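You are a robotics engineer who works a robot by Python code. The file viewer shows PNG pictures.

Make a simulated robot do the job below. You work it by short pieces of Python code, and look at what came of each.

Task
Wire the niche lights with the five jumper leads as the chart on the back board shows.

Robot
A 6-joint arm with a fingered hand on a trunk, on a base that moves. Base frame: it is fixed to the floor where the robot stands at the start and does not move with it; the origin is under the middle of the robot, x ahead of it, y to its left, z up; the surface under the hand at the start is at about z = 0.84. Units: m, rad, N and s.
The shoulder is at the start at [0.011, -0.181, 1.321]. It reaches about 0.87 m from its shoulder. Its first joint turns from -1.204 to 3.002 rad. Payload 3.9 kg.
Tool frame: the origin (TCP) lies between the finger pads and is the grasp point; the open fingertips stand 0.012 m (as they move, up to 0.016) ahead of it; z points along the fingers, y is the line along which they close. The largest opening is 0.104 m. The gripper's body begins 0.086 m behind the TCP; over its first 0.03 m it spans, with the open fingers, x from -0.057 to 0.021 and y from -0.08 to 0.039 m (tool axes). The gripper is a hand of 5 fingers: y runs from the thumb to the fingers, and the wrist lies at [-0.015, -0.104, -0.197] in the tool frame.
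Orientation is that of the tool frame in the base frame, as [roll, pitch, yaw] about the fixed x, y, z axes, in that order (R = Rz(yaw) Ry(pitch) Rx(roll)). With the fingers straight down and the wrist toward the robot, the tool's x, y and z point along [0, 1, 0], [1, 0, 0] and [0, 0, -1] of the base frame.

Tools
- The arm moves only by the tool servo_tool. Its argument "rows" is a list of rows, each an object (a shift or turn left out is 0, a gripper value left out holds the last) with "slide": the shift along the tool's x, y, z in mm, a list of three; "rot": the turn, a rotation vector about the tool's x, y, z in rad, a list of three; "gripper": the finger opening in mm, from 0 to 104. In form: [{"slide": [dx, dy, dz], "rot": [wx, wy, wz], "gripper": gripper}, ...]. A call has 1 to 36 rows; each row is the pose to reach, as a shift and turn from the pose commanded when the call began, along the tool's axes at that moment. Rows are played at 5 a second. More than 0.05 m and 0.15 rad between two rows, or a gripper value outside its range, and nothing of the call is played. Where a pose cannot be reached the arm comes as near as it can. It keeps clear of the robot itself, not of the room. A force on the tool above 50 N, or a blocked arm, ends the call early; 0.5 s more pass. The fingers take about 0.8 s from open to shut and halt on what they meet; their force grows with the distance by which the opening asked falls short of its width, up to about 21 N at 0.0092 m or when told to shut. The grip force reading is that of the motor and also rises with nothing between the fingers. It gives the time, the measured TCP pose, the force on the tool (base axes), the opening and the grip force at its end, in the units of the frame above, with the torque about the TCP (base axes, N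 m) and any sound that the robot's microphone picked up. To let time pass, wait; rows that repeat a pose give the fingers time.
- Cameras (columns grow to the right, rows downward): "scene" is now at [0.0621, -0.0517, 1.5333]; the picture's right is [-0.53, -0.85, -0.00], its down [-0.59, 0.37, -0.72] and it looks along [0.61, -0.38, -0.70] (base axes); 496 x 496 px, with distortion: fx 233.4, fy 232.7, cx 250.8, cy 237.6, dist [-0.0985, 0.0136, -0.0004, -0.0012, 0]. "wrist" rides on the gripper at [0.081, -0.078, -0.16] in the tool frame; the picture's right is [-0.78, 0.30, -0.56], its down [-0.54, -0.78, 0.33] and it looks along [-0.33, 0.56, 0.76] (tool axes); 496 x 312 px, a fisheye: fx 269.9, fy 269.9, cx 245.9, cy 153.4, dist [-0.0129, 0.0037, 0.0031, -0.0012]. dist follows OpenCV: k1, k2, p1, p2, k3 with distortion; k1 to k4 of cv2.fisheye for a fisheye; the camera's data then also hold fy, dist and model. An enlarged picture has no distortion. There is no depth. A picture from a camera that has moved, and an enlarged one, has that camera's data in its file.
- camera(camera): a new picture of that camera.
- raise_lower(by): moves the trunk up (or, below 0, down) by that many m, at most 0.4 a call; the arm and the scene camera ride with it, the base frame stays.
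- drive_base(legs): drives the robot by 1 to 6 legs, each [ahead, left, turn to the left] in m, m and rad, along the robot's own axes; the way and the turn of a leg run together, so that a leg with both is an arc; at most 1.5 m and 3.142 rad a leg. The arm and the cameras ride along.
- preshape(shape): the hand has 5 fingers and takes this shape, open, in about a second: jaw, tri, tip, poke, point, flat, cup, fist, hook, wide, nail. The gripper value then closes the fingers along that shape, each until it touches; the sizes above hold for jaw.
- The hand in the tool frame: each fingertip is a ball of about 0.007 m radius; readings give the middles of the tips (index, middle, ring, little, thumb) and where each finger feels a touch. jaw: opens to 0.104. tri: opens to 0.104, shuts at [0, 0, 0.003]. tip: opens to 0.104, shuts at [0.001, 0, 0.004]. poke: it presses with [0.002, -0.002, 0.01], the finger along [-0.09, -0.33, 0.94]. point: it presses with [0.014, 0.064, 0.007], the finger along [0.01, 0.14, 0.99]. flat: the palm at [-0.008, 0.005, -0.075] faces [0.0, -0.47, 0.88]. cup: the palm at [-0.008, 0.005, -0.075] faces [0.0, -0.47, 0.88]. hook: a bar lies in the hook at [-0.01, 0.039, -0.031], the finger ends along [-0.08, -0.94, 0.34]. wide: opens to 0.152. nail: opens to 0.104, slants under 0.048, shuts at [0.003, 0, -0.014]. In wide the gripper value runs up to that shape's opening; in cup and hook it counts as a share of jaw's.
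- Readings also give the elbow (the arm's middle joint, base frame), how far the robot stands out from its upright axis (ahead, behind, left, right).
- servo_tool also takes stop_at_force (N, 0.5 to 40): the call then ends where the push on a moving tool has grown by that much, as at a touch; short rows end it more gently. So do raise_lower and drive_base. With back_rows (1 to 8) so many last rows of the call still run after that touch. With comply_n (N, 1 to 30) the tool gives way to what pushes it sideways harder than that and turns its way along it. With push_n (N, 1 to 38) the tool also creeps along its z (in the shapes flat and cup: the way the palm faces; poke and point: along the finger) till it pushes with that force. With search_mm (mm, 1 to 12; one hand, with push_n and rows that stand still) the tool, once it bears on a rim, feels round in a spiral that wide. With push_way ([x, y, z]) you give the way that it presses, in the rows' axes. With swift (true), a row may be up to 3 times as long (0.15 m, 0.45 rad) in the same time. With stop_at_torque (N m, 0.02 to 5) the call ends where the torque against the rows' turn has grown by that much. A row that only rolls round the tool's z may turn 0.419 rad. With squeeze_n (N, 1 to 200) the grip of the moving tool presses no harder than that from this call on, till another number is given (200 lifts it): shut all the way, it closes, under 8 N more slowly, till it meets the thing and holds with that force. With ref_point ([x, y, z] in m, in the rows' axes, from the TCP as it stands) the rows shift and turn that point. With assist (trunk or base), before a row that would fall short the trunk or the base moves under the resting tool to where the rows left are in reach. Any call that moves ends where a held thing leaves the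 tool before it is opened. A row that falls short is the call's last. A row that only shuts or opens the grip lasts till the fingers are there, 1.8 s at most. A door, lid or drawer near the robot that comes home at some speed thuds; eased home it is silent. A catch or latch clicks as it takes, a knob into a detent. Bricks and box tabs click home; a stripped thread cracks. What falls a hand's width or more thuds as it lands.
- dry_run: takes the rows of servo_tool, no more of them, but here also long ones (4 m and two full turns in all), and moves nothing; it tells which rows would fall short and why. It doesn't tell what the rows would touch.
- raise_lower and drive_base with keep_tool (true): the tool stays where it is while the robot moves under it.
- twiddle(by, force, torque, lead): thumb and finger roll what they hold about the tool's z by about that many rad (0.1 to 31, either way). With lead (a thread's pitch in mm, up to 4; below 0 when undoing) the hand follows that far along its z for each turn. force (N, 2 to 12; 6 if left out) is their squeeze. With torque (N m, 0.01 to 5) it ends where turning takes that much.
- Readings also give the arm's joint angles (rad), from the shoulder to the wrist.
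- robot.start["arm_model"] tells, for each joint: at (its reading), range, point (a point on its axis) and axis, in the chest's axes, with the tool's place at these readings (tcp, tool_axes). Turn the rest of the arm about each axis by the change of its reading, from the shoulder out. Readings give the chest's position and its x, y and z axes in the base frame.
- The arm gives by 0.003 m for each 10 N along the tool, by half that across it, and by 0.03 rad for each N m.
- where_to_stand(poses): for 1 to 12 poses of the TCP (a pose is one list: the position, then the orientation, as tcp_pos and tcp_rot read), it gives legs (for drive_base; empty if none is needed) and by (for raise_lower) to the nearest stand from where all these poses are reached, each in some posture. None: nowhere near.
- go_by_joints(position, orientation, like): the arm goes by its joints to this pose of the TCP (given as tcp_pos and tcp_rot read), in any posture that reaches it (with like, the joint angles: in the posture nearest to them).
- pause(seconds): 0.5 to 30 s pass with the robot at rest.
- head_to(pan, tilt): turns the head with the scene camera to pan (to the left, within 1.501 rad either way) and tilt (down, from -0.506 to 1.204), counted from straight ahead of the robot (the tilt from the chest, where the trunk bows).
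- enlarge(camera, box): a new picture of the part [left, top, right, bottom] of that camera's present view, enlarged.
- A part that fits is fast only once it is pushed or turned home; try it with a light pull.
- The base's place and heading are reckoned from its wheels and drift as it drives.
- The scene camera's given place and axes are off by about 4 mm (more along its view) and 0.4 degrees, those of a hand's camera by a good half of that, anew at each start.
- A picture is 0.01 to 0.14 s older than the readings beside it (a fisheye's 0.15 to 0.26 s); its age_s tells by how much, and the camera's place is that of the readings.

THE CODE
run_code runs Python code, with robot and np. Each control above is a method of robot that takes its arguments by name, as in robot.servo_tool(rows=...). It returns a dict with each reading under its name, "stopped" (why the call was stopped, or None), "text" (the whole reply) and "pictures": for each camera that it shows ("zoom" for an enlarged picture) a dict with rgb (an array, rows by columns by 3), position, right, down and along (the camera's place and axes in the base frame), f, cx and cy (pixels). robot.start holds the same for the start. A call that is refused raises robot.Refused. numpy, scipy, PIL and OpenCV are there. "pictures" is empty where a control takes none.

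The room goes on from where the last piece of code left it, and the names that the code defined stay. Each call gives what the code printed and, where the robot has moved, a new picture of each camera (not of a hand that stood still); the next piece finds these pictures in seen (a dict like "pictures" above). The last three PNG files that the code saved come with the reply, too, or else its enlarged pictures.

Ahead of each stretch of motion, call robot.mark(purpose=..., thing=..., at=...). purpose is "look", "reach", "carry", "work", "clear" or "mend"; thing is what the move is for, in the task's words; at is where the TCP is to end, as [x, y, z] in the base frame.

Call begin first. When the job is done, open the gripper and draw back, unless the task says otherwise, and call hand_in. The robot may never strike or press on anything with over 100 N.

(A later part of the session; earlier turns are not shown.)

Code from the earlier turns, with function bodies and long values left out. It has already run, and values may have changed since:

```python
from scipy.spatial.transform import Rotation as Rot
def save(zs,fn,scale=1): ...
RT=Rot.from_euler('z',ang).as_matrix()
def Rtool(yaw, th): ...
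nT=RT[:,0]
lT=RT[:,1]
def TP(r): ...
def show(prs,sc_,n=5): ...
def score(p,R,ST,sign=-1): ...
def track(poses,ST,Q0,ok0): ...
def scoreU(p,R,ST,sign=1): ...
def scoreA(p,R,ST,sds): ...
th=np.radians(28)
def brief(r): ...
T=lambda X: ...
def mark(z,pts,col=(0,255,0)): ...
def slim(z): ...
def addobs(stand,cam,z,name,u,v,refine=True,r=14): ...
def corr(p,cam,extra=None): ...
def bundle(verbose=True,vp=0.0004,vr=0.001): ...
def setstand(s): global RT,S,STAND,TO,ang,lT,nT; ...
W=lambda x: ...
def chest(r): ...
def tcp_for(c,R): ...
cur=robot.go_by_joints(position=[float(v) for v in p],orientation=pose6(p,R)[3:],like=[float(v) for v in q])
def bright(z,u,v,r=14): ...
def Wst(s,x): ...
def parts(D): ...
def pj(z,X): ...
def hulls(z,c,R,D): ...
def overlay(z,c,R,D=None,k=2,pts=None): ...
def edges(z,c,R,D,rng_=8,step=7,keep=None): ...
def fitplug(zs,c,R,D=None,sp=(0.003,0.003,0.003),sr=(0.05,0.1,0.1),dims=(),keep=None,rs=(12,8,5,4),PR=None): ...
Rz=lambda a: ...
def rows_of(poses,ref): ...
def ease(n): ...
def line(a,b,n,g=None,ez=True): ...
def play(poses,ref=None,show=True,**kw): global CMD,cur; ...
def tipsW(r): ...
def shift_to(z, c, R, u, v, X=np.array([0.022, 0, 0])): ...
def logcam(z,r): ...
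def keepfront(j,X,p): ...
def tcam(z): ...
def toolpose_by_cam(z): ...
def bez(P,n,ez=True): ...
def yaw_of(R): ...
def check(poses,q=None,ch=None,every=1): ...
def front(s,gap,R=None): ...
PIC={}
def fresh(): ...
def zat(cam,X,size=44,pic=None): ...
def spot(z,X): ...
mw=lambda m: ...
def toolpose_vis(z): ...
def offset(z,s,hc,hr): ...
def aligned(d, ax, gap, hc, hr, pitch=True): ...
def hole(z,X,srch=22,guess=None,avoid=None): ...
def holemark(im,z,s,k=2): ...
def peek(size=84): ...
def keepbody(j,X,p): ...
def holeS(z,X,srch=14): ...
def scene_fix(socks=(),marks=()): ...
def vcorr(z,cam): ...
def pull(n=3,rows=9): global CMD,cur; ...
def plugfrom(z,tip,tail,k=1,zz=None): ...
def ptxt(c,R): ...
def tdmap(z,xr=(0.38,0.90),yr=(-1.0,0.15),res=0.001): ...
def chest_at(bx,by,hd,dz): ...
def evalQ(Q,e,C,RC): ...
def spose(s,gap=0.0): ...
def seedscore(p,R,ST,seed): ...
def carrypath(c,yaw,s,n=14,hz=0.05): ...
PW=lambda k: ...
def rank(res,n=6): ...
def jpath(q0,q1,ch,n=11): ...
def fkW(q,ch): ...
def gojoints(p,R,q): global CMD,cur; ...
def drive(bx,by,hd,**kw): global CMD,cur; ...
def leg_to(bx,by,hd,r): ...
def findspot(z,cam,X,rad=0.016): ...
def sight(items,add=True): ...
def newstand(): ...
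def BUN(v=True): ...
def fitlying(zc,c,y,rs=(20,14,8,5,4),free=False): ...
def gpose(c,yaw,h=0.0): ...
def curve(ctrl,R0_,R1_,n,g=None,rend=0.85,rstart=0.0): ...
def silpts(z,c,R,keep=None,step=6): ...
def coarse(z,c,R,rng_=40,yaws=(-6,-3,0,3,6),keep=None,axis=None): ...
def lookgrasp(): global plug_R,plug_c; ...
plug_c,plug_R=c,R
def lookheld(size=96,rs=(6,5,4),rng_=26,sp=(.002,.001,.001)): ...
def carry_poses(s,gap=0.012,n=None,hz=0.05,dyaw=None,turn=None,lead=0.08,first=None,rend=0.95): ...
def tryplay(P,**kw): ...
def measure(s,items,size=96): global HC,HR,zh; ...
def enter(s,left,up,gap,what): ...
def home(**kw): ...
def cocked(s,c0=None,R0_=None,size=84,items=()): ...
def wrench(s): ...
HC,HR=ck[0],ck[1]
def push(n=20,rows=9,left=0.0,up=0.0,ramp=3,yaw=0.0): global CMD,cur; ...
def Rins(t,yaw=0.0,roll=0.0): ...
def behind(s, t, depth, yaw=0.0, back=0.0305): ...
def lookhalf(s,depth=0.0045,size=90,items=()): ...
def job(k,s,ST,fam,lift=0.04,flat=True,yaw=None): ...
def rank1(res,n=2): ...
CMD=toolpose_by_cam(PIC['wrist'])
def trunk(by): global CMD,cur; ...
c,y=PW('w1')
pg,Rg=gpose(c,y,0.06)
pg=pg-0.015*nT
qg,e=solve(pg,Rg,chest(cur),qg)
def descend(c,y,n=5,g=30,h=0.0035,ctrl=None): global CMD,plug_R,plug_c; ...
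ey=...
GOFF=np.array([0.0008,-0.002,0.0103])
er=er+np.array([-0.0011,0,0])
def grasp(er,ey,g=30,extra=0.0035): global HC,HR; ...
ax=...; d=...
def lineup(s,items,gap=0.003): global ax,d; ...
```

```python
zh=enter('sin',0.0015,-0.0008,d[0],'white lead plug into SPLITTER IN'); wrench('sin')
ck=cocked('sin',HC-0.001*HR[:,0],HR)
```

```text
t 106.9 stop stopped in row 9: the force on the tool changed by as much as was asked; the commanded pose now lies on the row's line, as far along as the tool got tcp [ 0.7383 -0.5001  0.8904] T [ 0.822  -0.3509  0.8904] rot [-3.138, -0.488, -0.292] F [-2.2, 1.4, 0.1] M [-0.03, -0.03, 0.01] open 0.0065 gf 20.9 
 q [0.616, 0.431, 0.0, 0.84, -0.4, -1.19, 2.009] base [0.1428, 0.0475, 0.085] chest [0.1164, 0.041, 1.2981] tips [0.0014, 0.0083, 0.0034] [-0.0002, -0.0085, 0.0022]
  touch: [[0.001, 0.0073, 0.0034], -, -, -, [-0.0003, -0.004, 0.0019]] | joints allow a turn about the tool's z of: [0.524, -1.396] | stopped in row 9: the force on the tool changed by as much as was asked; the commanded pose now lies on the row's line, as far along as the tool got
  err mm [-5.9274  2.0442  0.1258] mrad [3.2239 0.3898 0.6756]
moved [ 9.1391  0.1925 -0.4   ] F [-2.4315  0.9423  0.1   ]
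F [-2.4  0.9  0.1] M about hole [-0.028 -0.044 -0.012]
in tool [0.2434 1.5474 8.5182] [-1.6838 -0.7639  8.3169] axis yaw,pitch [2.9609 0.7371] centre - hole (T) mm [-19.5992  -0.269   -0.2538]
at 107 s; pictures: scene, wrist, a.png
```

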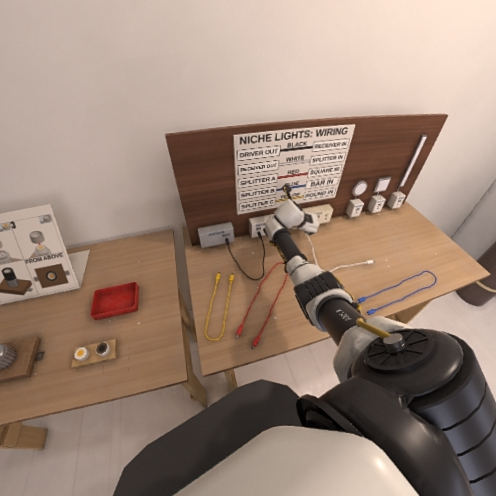

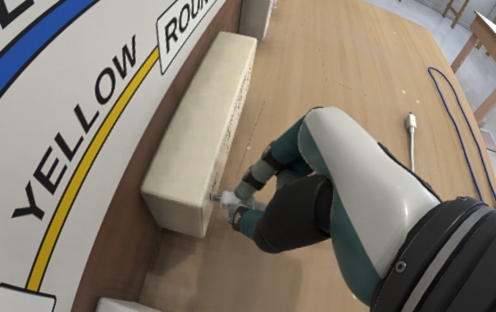

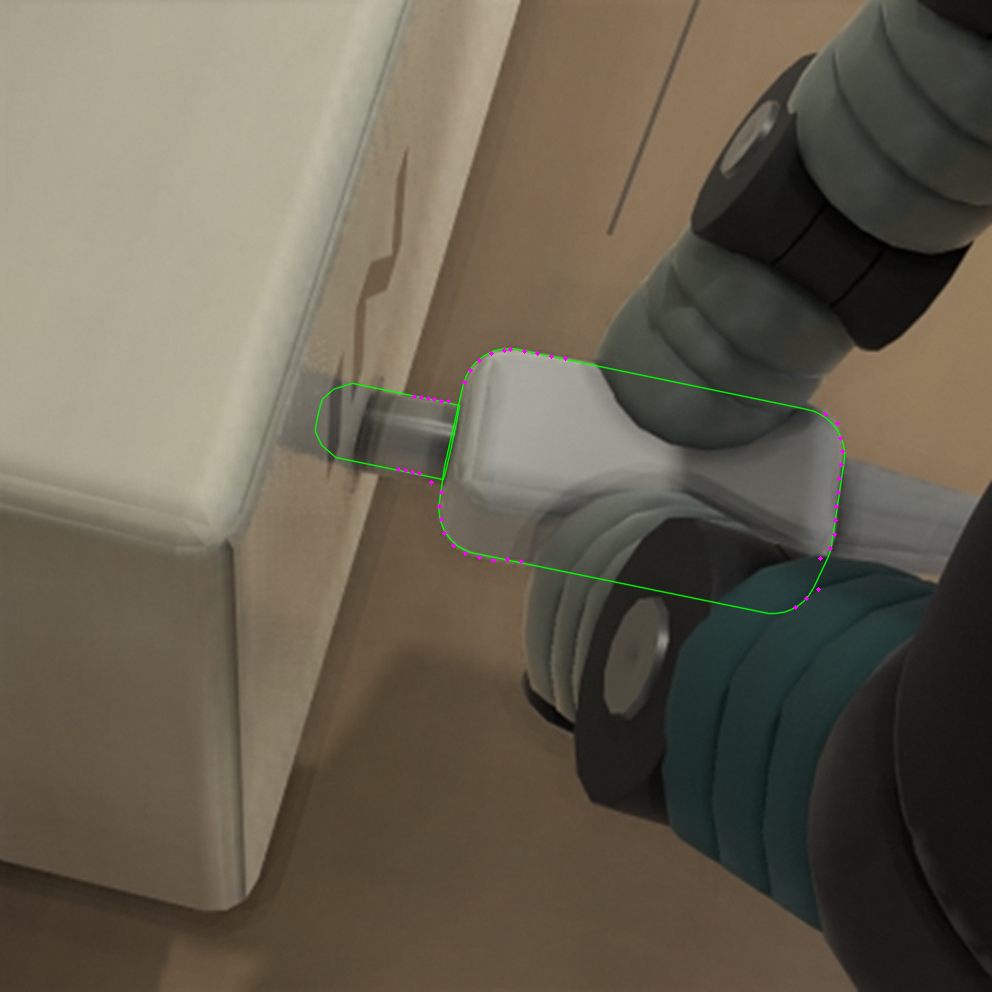

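```python
fresh(); p,R=toolpose_by_cam(PIC['wrist']); z=zat('wrist',p+R@(ck[0]),56); zt_=tcam(z)
c,Rr,_,pts=fitplug(zt_,ck[0],ck[1],sp=(.004,.004,.004),sr=(0.2,0.15,.1),rs=(8,6,4),keep=keepbody)
print(c*1000,np.degrees(Rot.from_matrix(Rtool(0,th)@Rr).as_euler('xyz')))
save(overlay(zt_,c,Rr,pts=pts[0]),'a.png')
zs=zat('scene',S['sin']-0.03*nT,24); save(overlay(corr(zs,'scene'),S['sin']-(0.013+0.0062)*nT,RT),'b.png')
```

```text
[-0.1637  1.9546  9.3538] [ 3.0813 -1.2036  8.6405]
at 107 s; pictures: a.png, b.png
```

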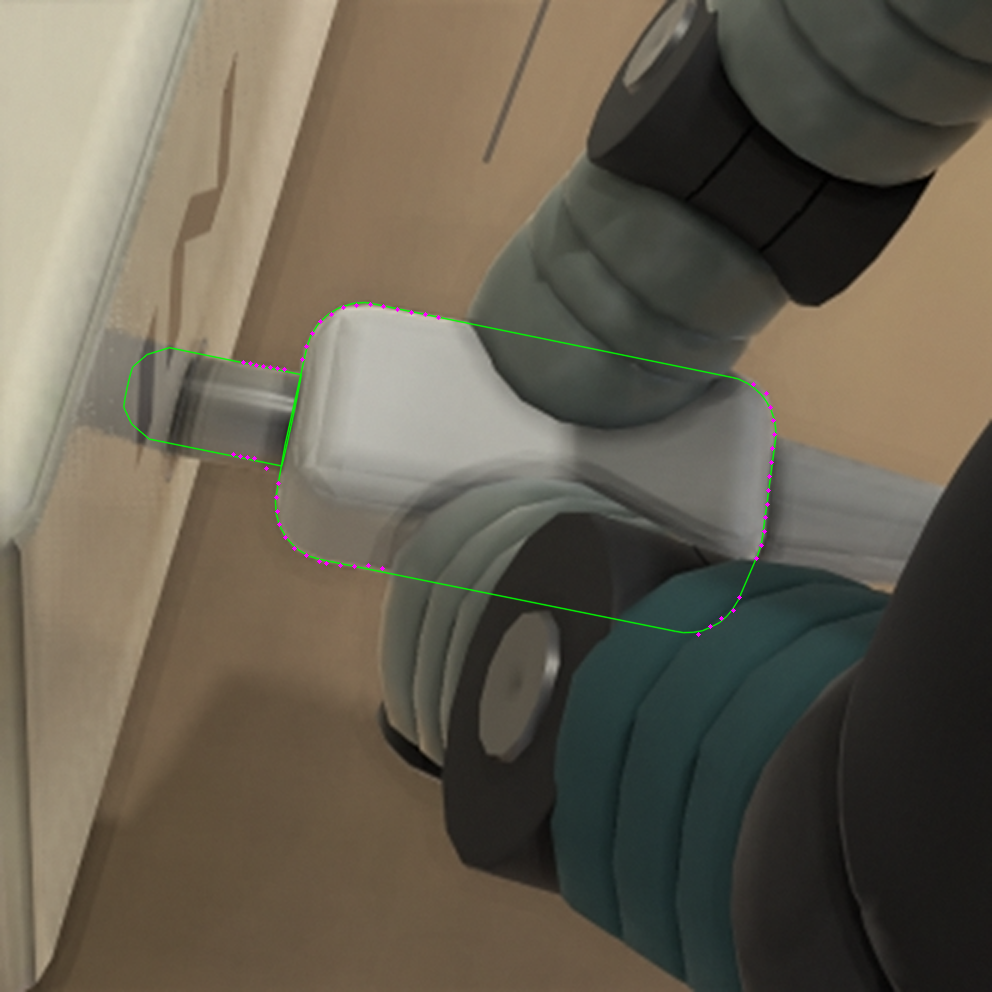

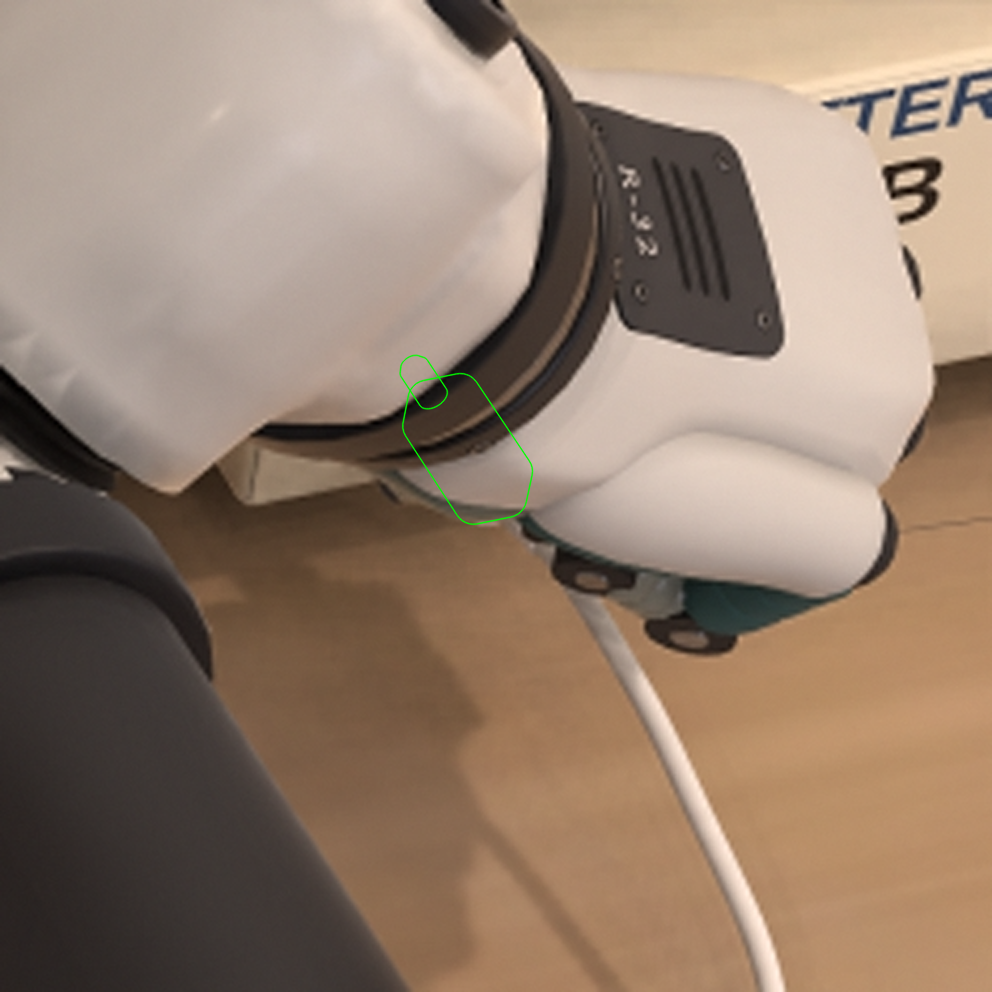

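```python
ok=push(18,7,left=0.001,up=-0.0005,ramp=4); wrench('sin')
ck=cocked('sin',ck[0]-0.002*HR[:,0],ck[1])
```

```text
t 108.6 stop None tcp [ 0.7407 -0.5013  0.8902] T [ 0.8246 -0.3517  0.8902] rot [-3.14, -0.48, -0.298] F [-17.8, 4.7, 2.1] M [0.06, 0.0, -0.01] open 0.0072 gf 21.0 
 q [0.665, 0.422, 0.0, 0.759, -0.421, -1.168, 2.014] base [0.1427, 0.0475, 0.085] chest [0.114, 0.0427, 1.2981] tips [0.0023, 0.0092, 0.0028] [-0.0021, -0.0068, 0.0005]
  mean force: [-15.2, 3.77, 1.92] | touch: [[0.0004, 0.0085, 0.0026], -, -, -, [-0.0012, -0.0035, 0.0015]] | joints allow a turn about the tool's z of: [0.349, -1.396]
moved [ 2.5885 -0.707  -0.2   ] F [-18.3756   1.125    2.1   ]
F [-18.4   1.1   2.1] M about hole [ 0.054 -0.026 -0.036]
in tool [-1.7884  2.773   7.649 ] [-0.0896 -0.2983 13.4889] axis yaw,pitch [ 7.7824 -0.1882] centre - hole (T) mm [-18.643   -2.6061   0.3529]
at 109 s; pictures: scene, wrist, a.png
```

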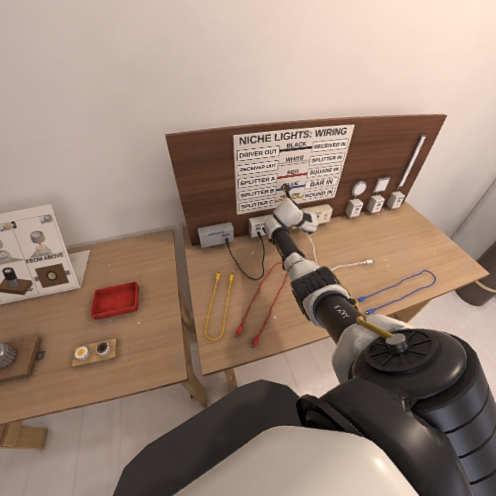

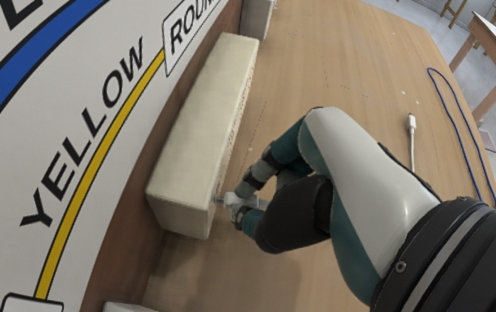

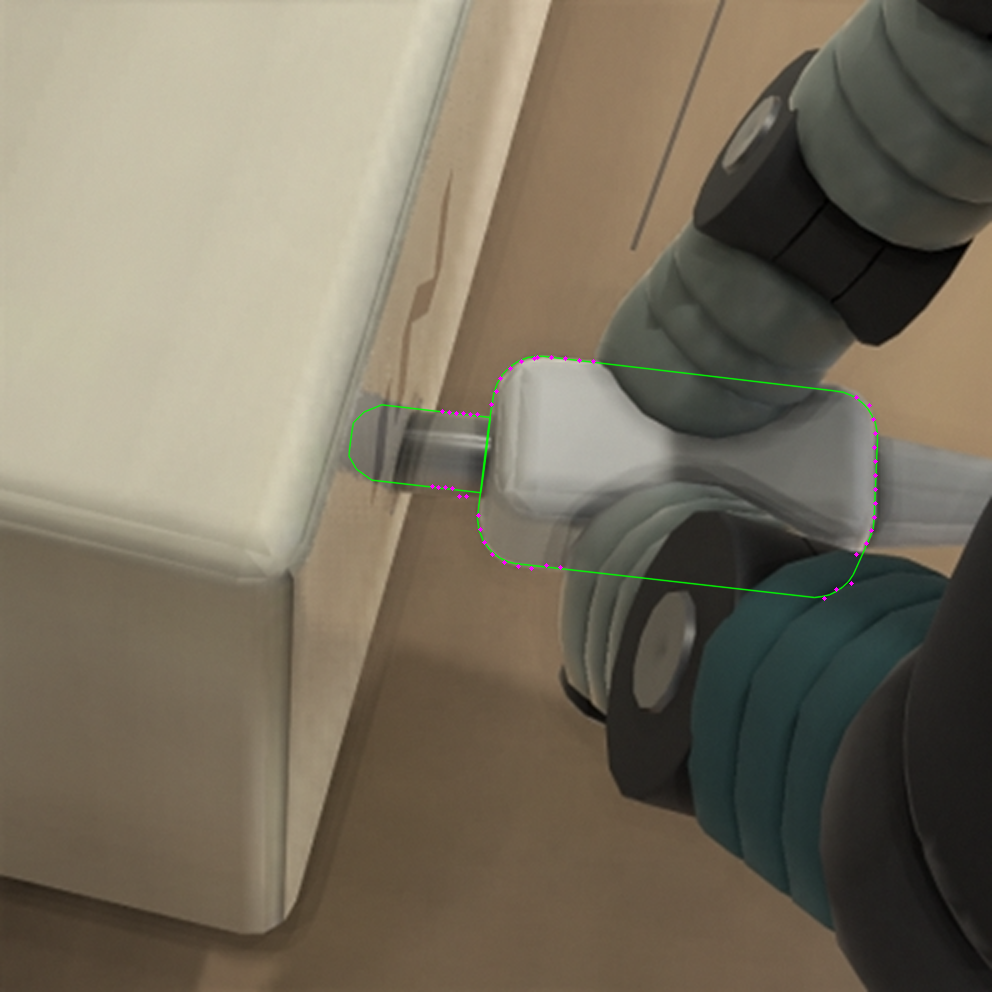

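```python
ok=push(13,8,left=0.003,up=0.0,ramp=6); wrench('sin')
ck=cocked('sin',ck[0],ck[1])
```

```text
t 110.6 stop None tcp [ 0.7428 -0.5006  0.8906] T [ 0.8265 -0.3506  0.8906] rot [3.141, -0.483, -0.299] F [-14.5, -0.3, 2.0] M [0.03, 0.06, -0.14] open 0.0068 gf 20.9 
 q [0.667, 0.419, 0.0, 0.757, -0.429, -1.168, 2.021] base [0.1427, 0.0475, 0.085] chest [0.1148, 0.0409, 1.2979] tips [0.0016, 0.0099, 0.0044] [-0.0042, -0.0054, 0.0006]
  mean force: [-12.87, -0.99, 2.23] | touch: [[0.0014, 0.0097, 0.0045], -, -, -, [-0.0033, -0.0007, 0.0012]] | joints allow a turn about the tool's z of: [0.349, -1.396]
moved [1.9224 1.0975 0.4   ] F [-14.1608  -3.1323   2.    ]
F [-14.2  -3.1   2. ] M about hole [ 0.035  0.035 -0.063]
in tool [-3.1752  4.1667  7.2531] [ 1.0796  0.6873 13.1745] axis yaw,pitch [ 7.2532 -1.0225] centre - hole (T) mm [-17.7056  -2.7487   0.3406]
at 111 s; pictures: scene, wrist, a.png
```

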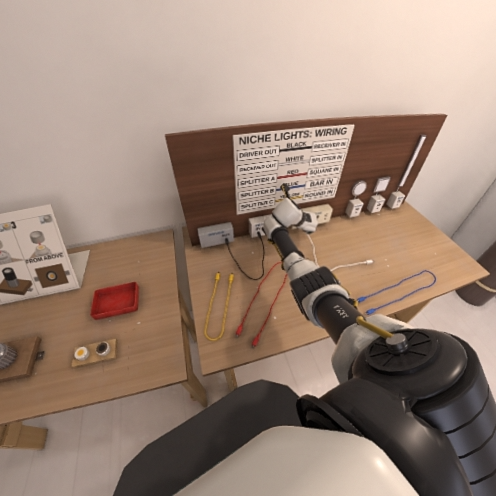

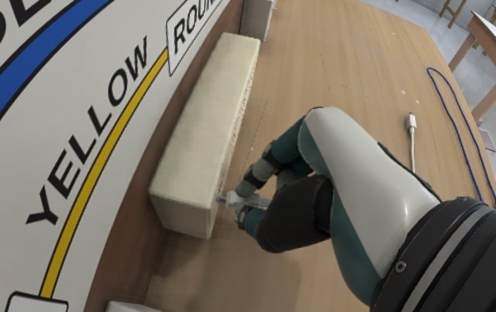

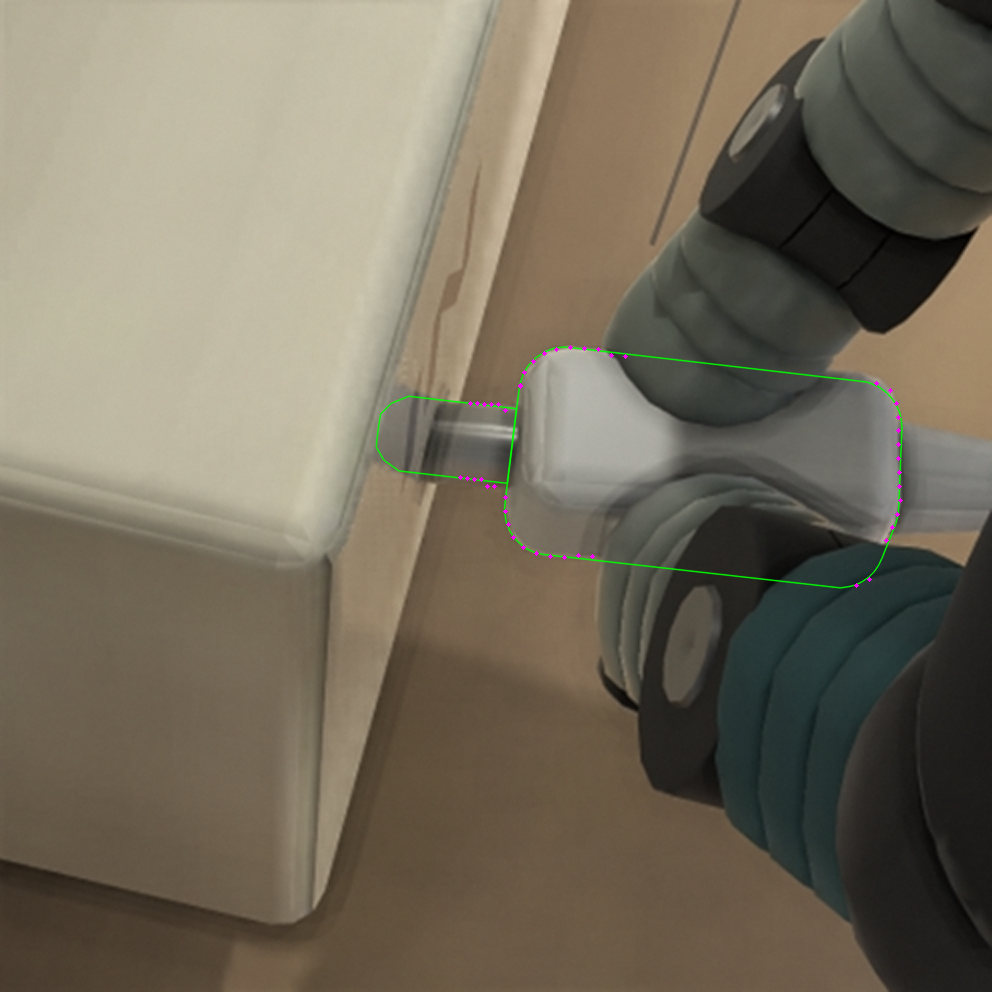

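```python
robot.mark(purpose='mend',thing='white lead plug half in SPLITTER IN',at=[float(v) for v in CMD[0]-0.02*nT])
push(1.5,6,left=-0.002)
BALL=np.array([-0.0005,-0.003,0.0062])
def toshoulders(s,depth,items,g=25):
    global CMD
    fresh(); p0,R0c=toolpose_by_cam(PIC['wrist']); CMD=(p0,R0c)
    tg=behind(s,np.radians(50),depth,back=0.0325); tg=(tg[0]-[0,0,0.001],tg[1])
    P=[(p0,R0c,g),(p0,R0c,g)]+line(CMD,tg,5,g)
    if tryplay(P): return lookhalf(s,depth,items=items)
bh,bp=toshoulders('sin',0.0035,['A','B','C'])
```

```text
t 111.9 stop None tcp [ 0.7416 -0.5003  0.8895] T [ 0.8253 -0.3505  0.8895] rot [-3.14, -0.488, -0.294] F [-4.4, -0.3, 1.1] M [-0.01, 0.04, -0.03] open 0.0067 gf 21.0 
 q [0.635, 0.424, 0.0, 0.812, -0.414, -1.182, 2.016] base [0.1428, 0.0475, 0.085] chest [0.1168, 0.0421, 1.2978] tips [0.0016, 0.0099, 0.0044] [-0.0033, -0.007, 0.0007]
  mean force: [-5.31, -1.28, 1.2] | touch: [[0.0016, 0.0097, 0.0034], -, -, -, [-0.0015, -0.0016, 0.0022]] | joints allow a turn about the tool's z of: [0.524, -1.396]
moved [-1.2355  0.0593 -1.1   ] F [-4.2562 -1.1554  1.1   ]
margins [0.53, 0.53, 0.61, 0.69, 0.72, 0.67, 0.59] end q [ 0.26  0.5   0.    1.1  -0.51 -0.86  2.41] step 0.006 0.107
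t 114.9 stop None tcp [ 0.72   -0.5007  0.886 ] T [ 0.8042 -0.3551  0.886 ] rot [-3.141, -0.874, -0.194] F [0.7, -0.1, 0.5] M [-0.02, -0.04, -0.05] open 0.0275 gf 0.0 
 q [0.264, 0.492, 0.0, 1.121, -0.511, -0.88, 2.4] base [0.1428, 0.0475, 0.085] chest [0.1171, 0.042, 1.2978] tips [-0.0001, 0.0202, 0.0036] [-0.0007, -0.0206, 0.0015]
  joints allow a turn about the tool's z of: [1.396, -0.873]
  err mm [ 2.1196 -0.5461  0.9684] mrad [ 0.3827 -1.3348  3.459 ]
plug centre - hole [-19.1745  -1.6238   0.4551] yaw,pitch [5.7401 0.5945] balls - hole [-36.5393  -0.3505  -0.2059] balls - plug [-17.3648   1.2733  -0.661 ]
at 115 s; pictures: scene, wrist, a.png
```

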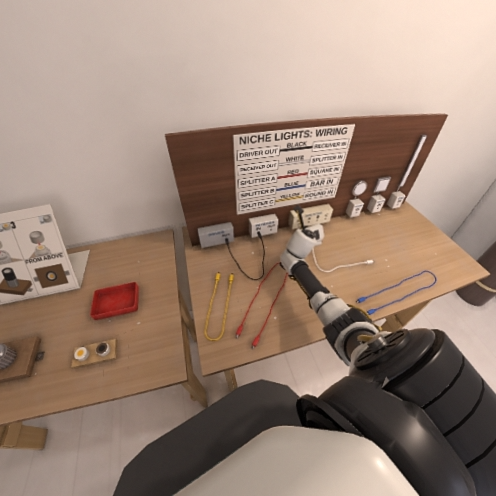

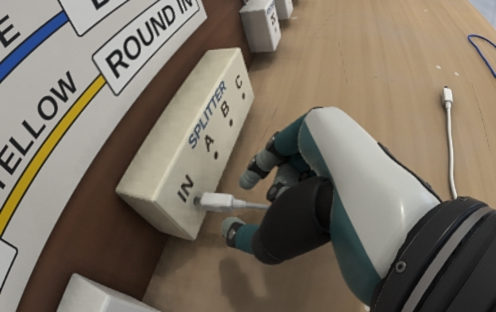

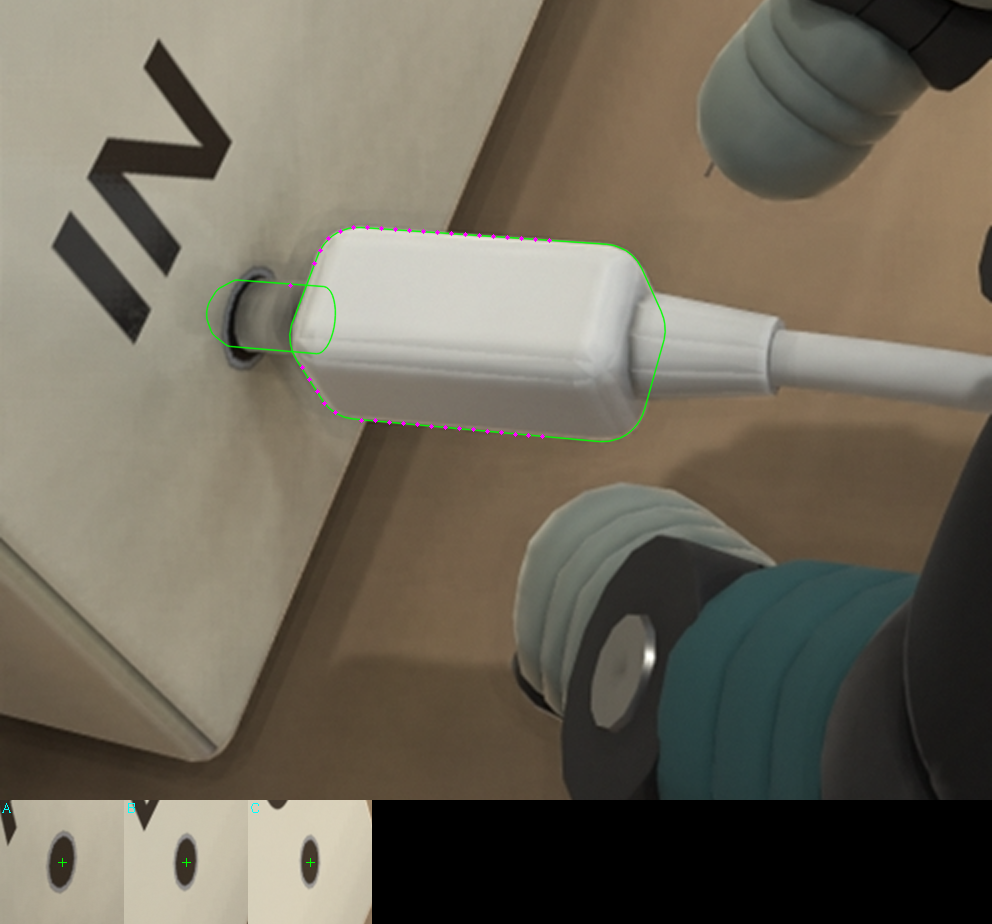

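```python
def closebehind(s,bh,bp,depth,up=-0.0007,left=0.0):
    p0,R0c=CMD; p1=p0+RT@np.array([-0.0202-bp[0],left-bh[1],up-bh[2]])
    play([(p1,R0c,14),(p1,R0c,0),(p1,R0c,0)]); wrench(s)
    return lookhalf(s,depth)
bh,bp=closebehind('sin',bh,bp,0.003)
```

```text
t 117.0 stop None tcp [ 0.7154 -0.4992  0.8866] T [ 0.7994 -0.3548  0.8866] rot [3.141, -0.874, -0.194] F [-0.7, 0.6, 1.4] M [0.0, -0.02, 0.03] open 0.004 gf 0.0 
 q [0.251, 0.492, 0.0, 1.134, -0.51, -0.885, 2.402] base [0.1428, 0.0475, 0.085] chest [0.1165, 0.0424, 1.2978] tips [0.0037, 0.0016, 0.0022] [0.0, -0.0079, 0.0026]
  mean force: [-0.61, -0.31, 1.52] | touch: [-, -, -, -, [-0.0004, -0.0064, 0.0057]] | joints allow a turn about the tool's z of: [1.396, -0.873]
  err mm [ 0.1502 -0.3259  2.0625] mrad [-0.3787 -1.3359  2.5505]
F [-0.8  0.5  1.4] M about hole [-0.001  0.046  0.006]
plug centre - hole [-20.4688   2.1787  -1.9788] yaw,pitch [-4.5834  3.6282] balls - hole [-40.1956   0.2773  -0.8989] balls - plug [-19.7268  -1.9015   1.0799]
at 117 s; pictures: scene, wrist, a.png
```

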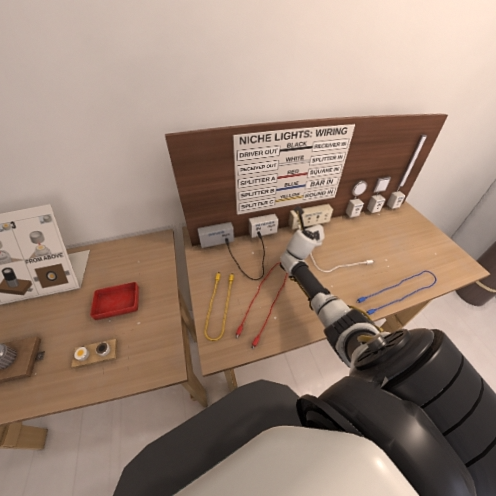

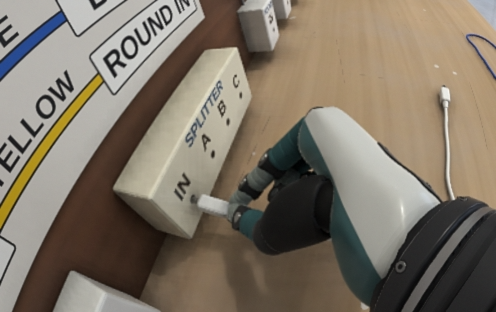

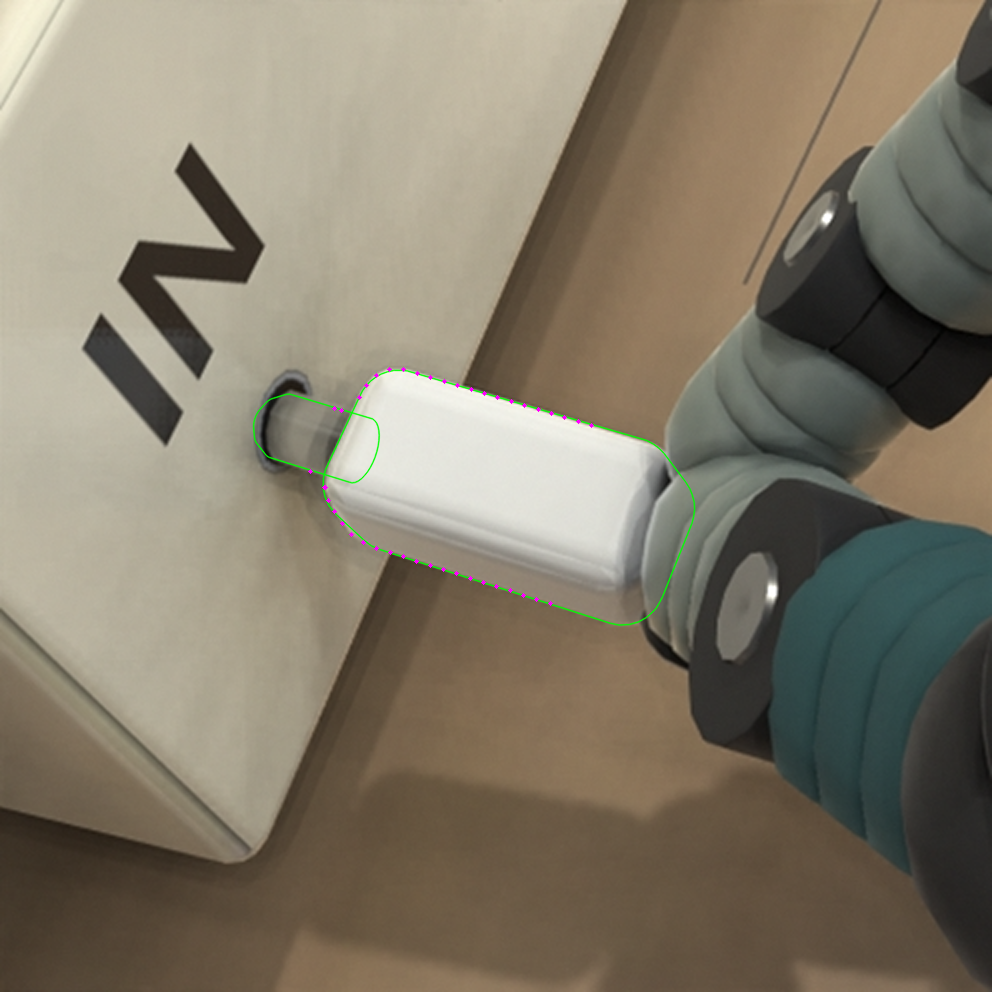

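```python
p0,R0c=CMD
play([(p0,R0c,15),(p0+[0,0,-0.002],R0c,15),(p0+[0,0,-0.004]+0.001*lT,R0c,15)])
BALL=np.array([0.0003,-0.0012,0.0058])
bh,bp=lookhalf('sin',0.002)
```

```text
t 118.4 stop None tcp [ 0.7169 -0.4978  0.881 ] T [ 0.8006 -0.3532  0.881 ] rot [3.141, -0.874, -0.194] F [-0.1, -0.4, 1.1] M [0.0, -0.04, 0.01] open 0.0157 gf 0.1 
 q [0.251, 0.487, 0.0, 1.122, -0.52, -0.876, 2.41] base [0.1428, 0.0475, 0.085] chest [0.1171, 0.0421, 1.2978] tips [0.0014, 0.0143, 0.0037] [-0.0006, -0.0151, 0.0032]
  joints allow a turn about the tool's z of: [1.396, -0.873]
  err mm [1.3473 0.3406 0.4625] mrad [-0.3787 -1.3359  2.5505]
plug centre - hole [-21.0222   1.8885  -1.5925] yaw,pitch [-3.9435  2.8757] balls - hole [-39.137   -1.2514  -4.9169] balls - plug [-18.1149  -3.1399  -3.3244]
at 118 s; pictures: scene, wrist, a.png
```

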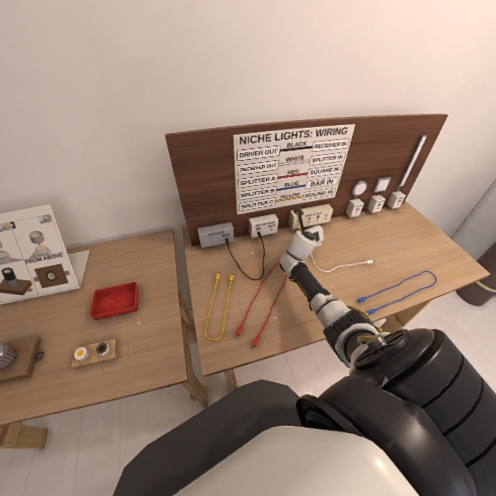

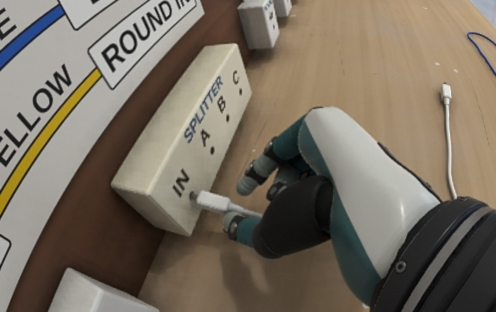

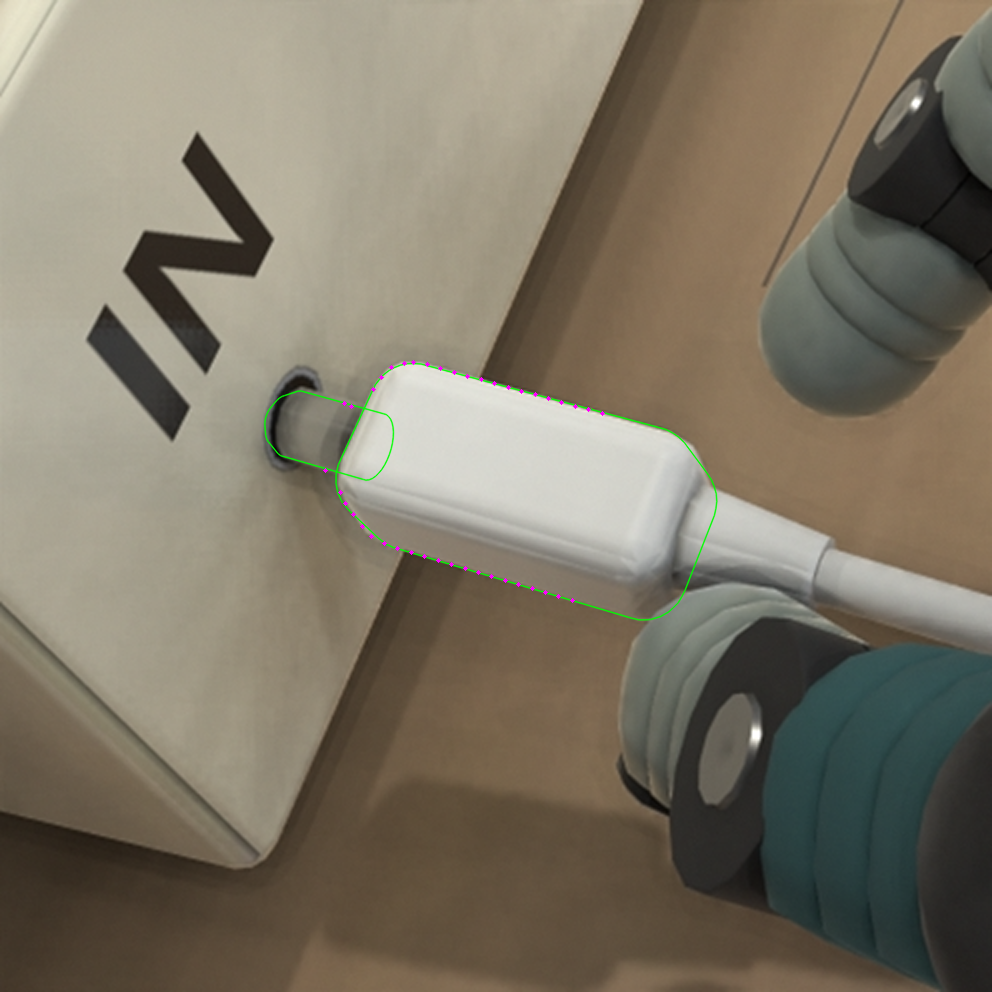

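```python
p0,R0c=CMD; p1=p0+RT@np.array([-0.0005,0.0028,0.0018])
play([(p1,R0c,15),(p1,R0c,3),(p1,R0c,3)]); wrench('sin')
bh,bp=lookhalf('sin',0.002)
```

```text
t 120.9 stop None tcp [ 0.7181 -0.4948  0.8833] T [ 0.8012 -0.35    0.8833] rot [3.141, -0.874, -0.194] F [-1.5, 1.1, 0.2] M [-0.02, 0.01, -0.01] open 0.004 gf 1.7 
 q [0.251, 0.482, 0.0, 1.131, -0.524, -0.887, 2.407] base [0.1427, 0.0475, 0.085] chest [0.1166, 0.0423, 1.2978] tips [0.0008, 0.0075, 0.0041] [-0.0002, -0.0085, 0.0032]
  mean force: [-0.53, 0.0, 0.65] | touch: [[0.0007, 0.0031, 0.0067], -, -, -, [-0.0009, -0.0019, 0.0048]] | joints allow a turn about the tool's z of: [1.396, -0.873]
  err mm [2.437  0.7174 0.9625] mrad [-0.3787 -1.3359  2.5505]
F [-1.7  0.8  0.2] M about hole [-0.019  0.02  -0.043]
plug centre - hole [-19.6166   2.5434  -1.3725] yaw,pitch [-2.3084  3.4201] balls - hole [-39.2967   3.7689  -3.2086] balls - plug [-19.6802   1.2256  -1.8361]
at 121 s; pictures: scene, wrist, a.png
```

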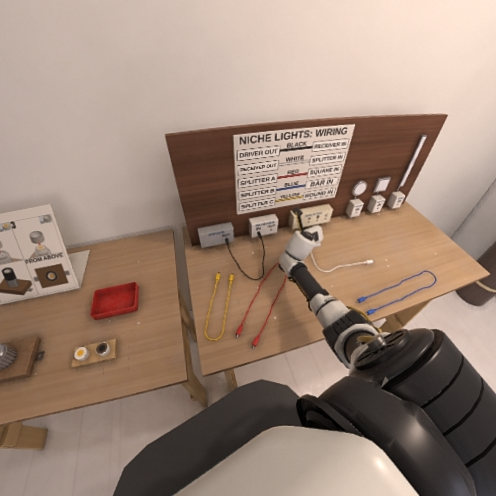

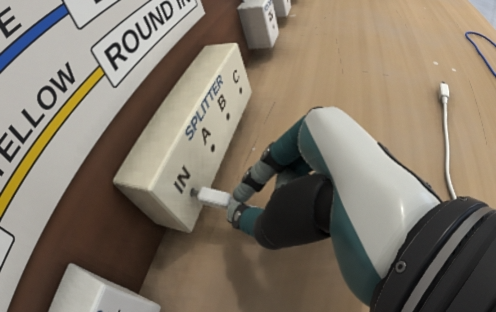

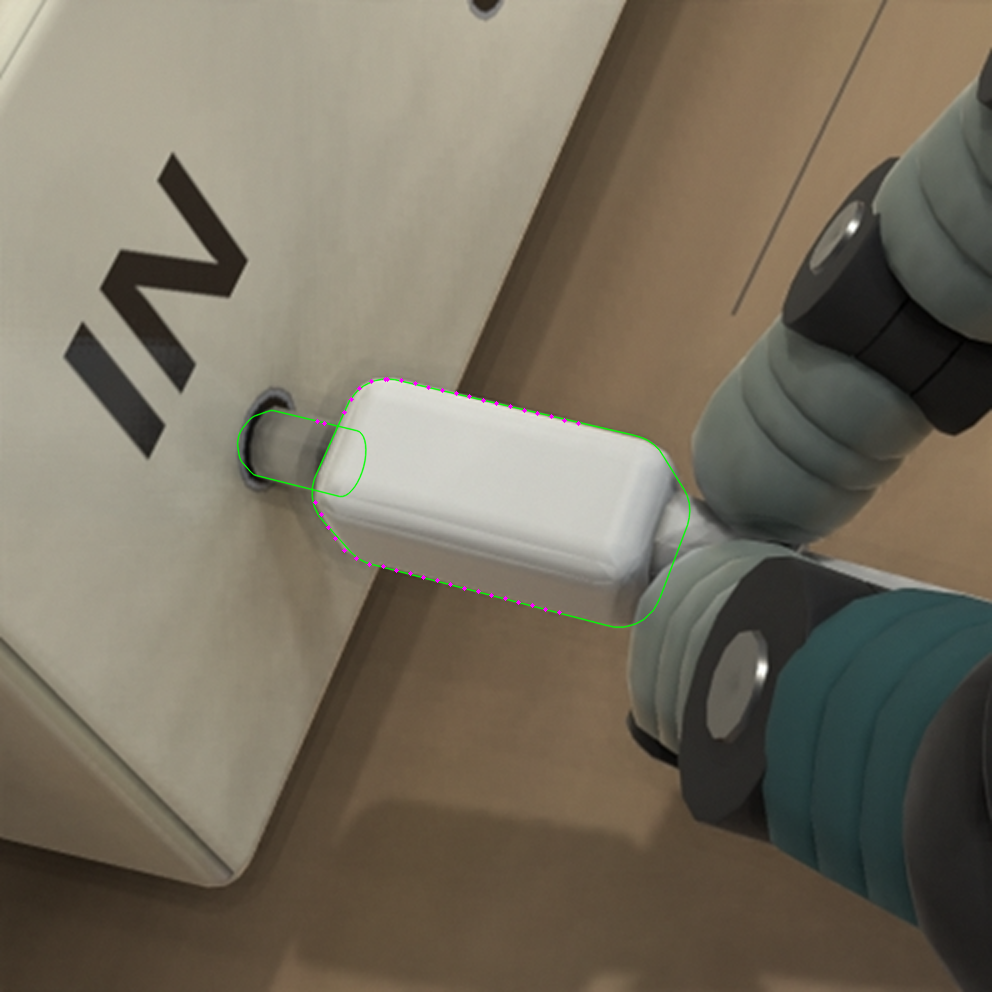

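```python
def push(n=20,rows=9,left=0.0,up=0.0,ramp=3,yaw=0.0,g=0):
    global cur,CMD
    p0,R0c=CMD; pb=TP(cur)[0]; sl=R0c.T@(left*lT+np.array([0,0,up]))*1000; rv=R0c.T@np.array([0,0,yaw])
    f=lambda i:min(1,(i+1)/ramp)
    cur=robot.servo_tool(rows=[{'slide':[float(v) for v in sl*f(i)],'rot':[float(v) for v in rv*f(i)],'gripper':g} for i in range(rows)],push_n=n,push_way=[float(v) for v in R0c.T@nT])
    brief(cur); CMD=TP(cur); print('moved',RT.T@(TP(cur)[0]-pb)*1000,'F',RT.T@cur['wrist_force'])
    return 'snap' in cur['text']
robot.mark(purpose='work',thing='white lead plug into SPLITTER IN',at=[float(v) for v in CMD[0]+0.009*nT])
ok=push(7,6,left=-0.0025,up=0.0027,ramp=2,g=3); wrench('sin')
bh,bp=lookhalf('sin',0.004,items=['A','B','C'])
```

```text
t 122.5 stop None tcp [ 0.7204 -0.4966  0.8849] T [ 0.8038 -0.3513  0.8849] rot [-3.141, -0.872, -0.197] F [-4.3, 1.5, 0.2] M [0.0, 0.04, -0.01] open 0.0001 gf 1.3 
 q [0.264, 0.487, 0.0, 1.121, -0.513, -0.883, 2.398] base [0.1427, 0.0475, 0.085] chest [0.1149, 0.0422, 1.2975] tips [0.0008, 0.0075, 0.0041] [-0.0006, -0.0078, 0.0033]
  mean force: [-4.08, 1.29, 0.25] | touch: [[0.0035, 0.0051, 0.0068], -, -, -, [-0.0004, -0.004, 0.007]] | joints allow a turn about the tool's z of: [1.396, -0.873]
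moved [ 2.6078 -1.3151  1.6   ] F [-4.5104  0.6296  0.2   ]
F [-4.5  0.6  0.2] M about hole [-0.007  0.055 -0.036]
plug centre - hole [-19.9851  -0.5505  -1.377 ] yaw,pitch [1.9105 3.2901] balls - hole [-37.5401  -0.3906  -0.2144] balls - plug [-17.555    0.1599   1.1626]
at 123 s; pictures: scene, wrist, a.png
```

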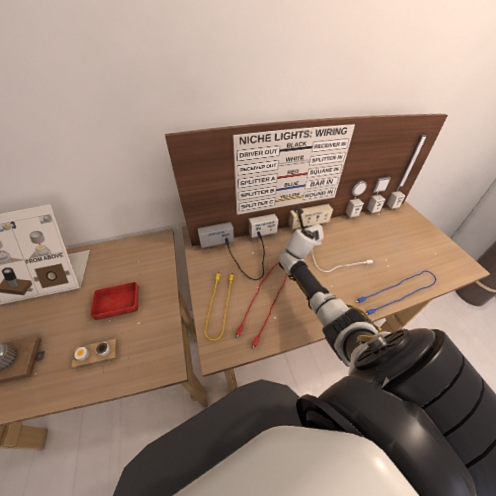

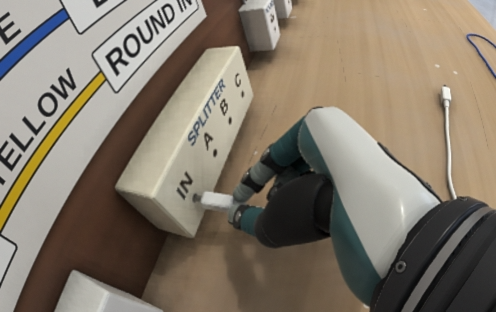

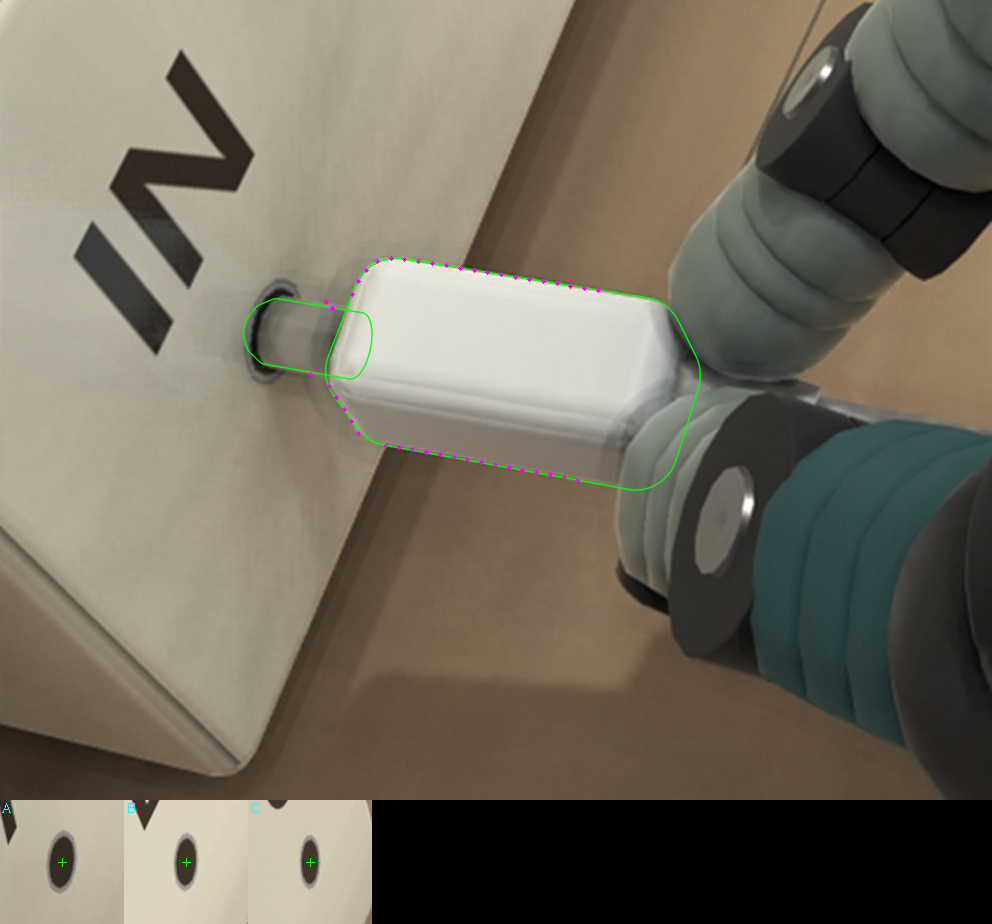

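```python
ok=push(24,7,left=0.0003,up=0.0017,ramp=2,g=3); wrench('sin')
bh,bp=lookhalf('sin',0.009 if ok else 0.004,items=['A','B','C'])
```

```text
t 124.5 stop None tcp [ 0.7388 -0.502   0.8868] T [ 0.8228 -0.3532  0.8868] rot [-3.14, -0.871, -0.193] F [-2.2, 0.7, 0.4] M [-0.02, 0.05, -0.04] open 0.0001 gf 0.1 
 q [0.337, 0.473, 0.0, 1.03, -0.538, -0.848, 2.389] base [0.1431, 0.0474, 0.085] chest [0.1197, 0.0405, 1.2985] tips [0.0007, 0.011, 0.0057] [-0.0025, -0.0121, 0.0042]
  mean force: [-11.23, 2.62, 0.8] | touch: [[-0.0002, 0.0064, 0.005], -, -, -, [-0.0014, -0.0054, 0.0039]] | joints allow a turn about the tool's z of: [1.571, -0.873]
moved [19.1007 -1.6977  1.9   ] F [-2.2944  0.2563  0.4   ]
F [-2.3  0.3  0.4] M about hole [-0.03   0.054 -0.05 ]
plug centre - hole [-19.4064  -1.2477  -0.4225] yaw,pitch [1.8082 0.7632] balls - hole [-18.133   -0.7877  -0.1769] balls - plug [1.2734 0.4601 0.2456]
at 124 s; pictures: scene, wrist, a.png
```

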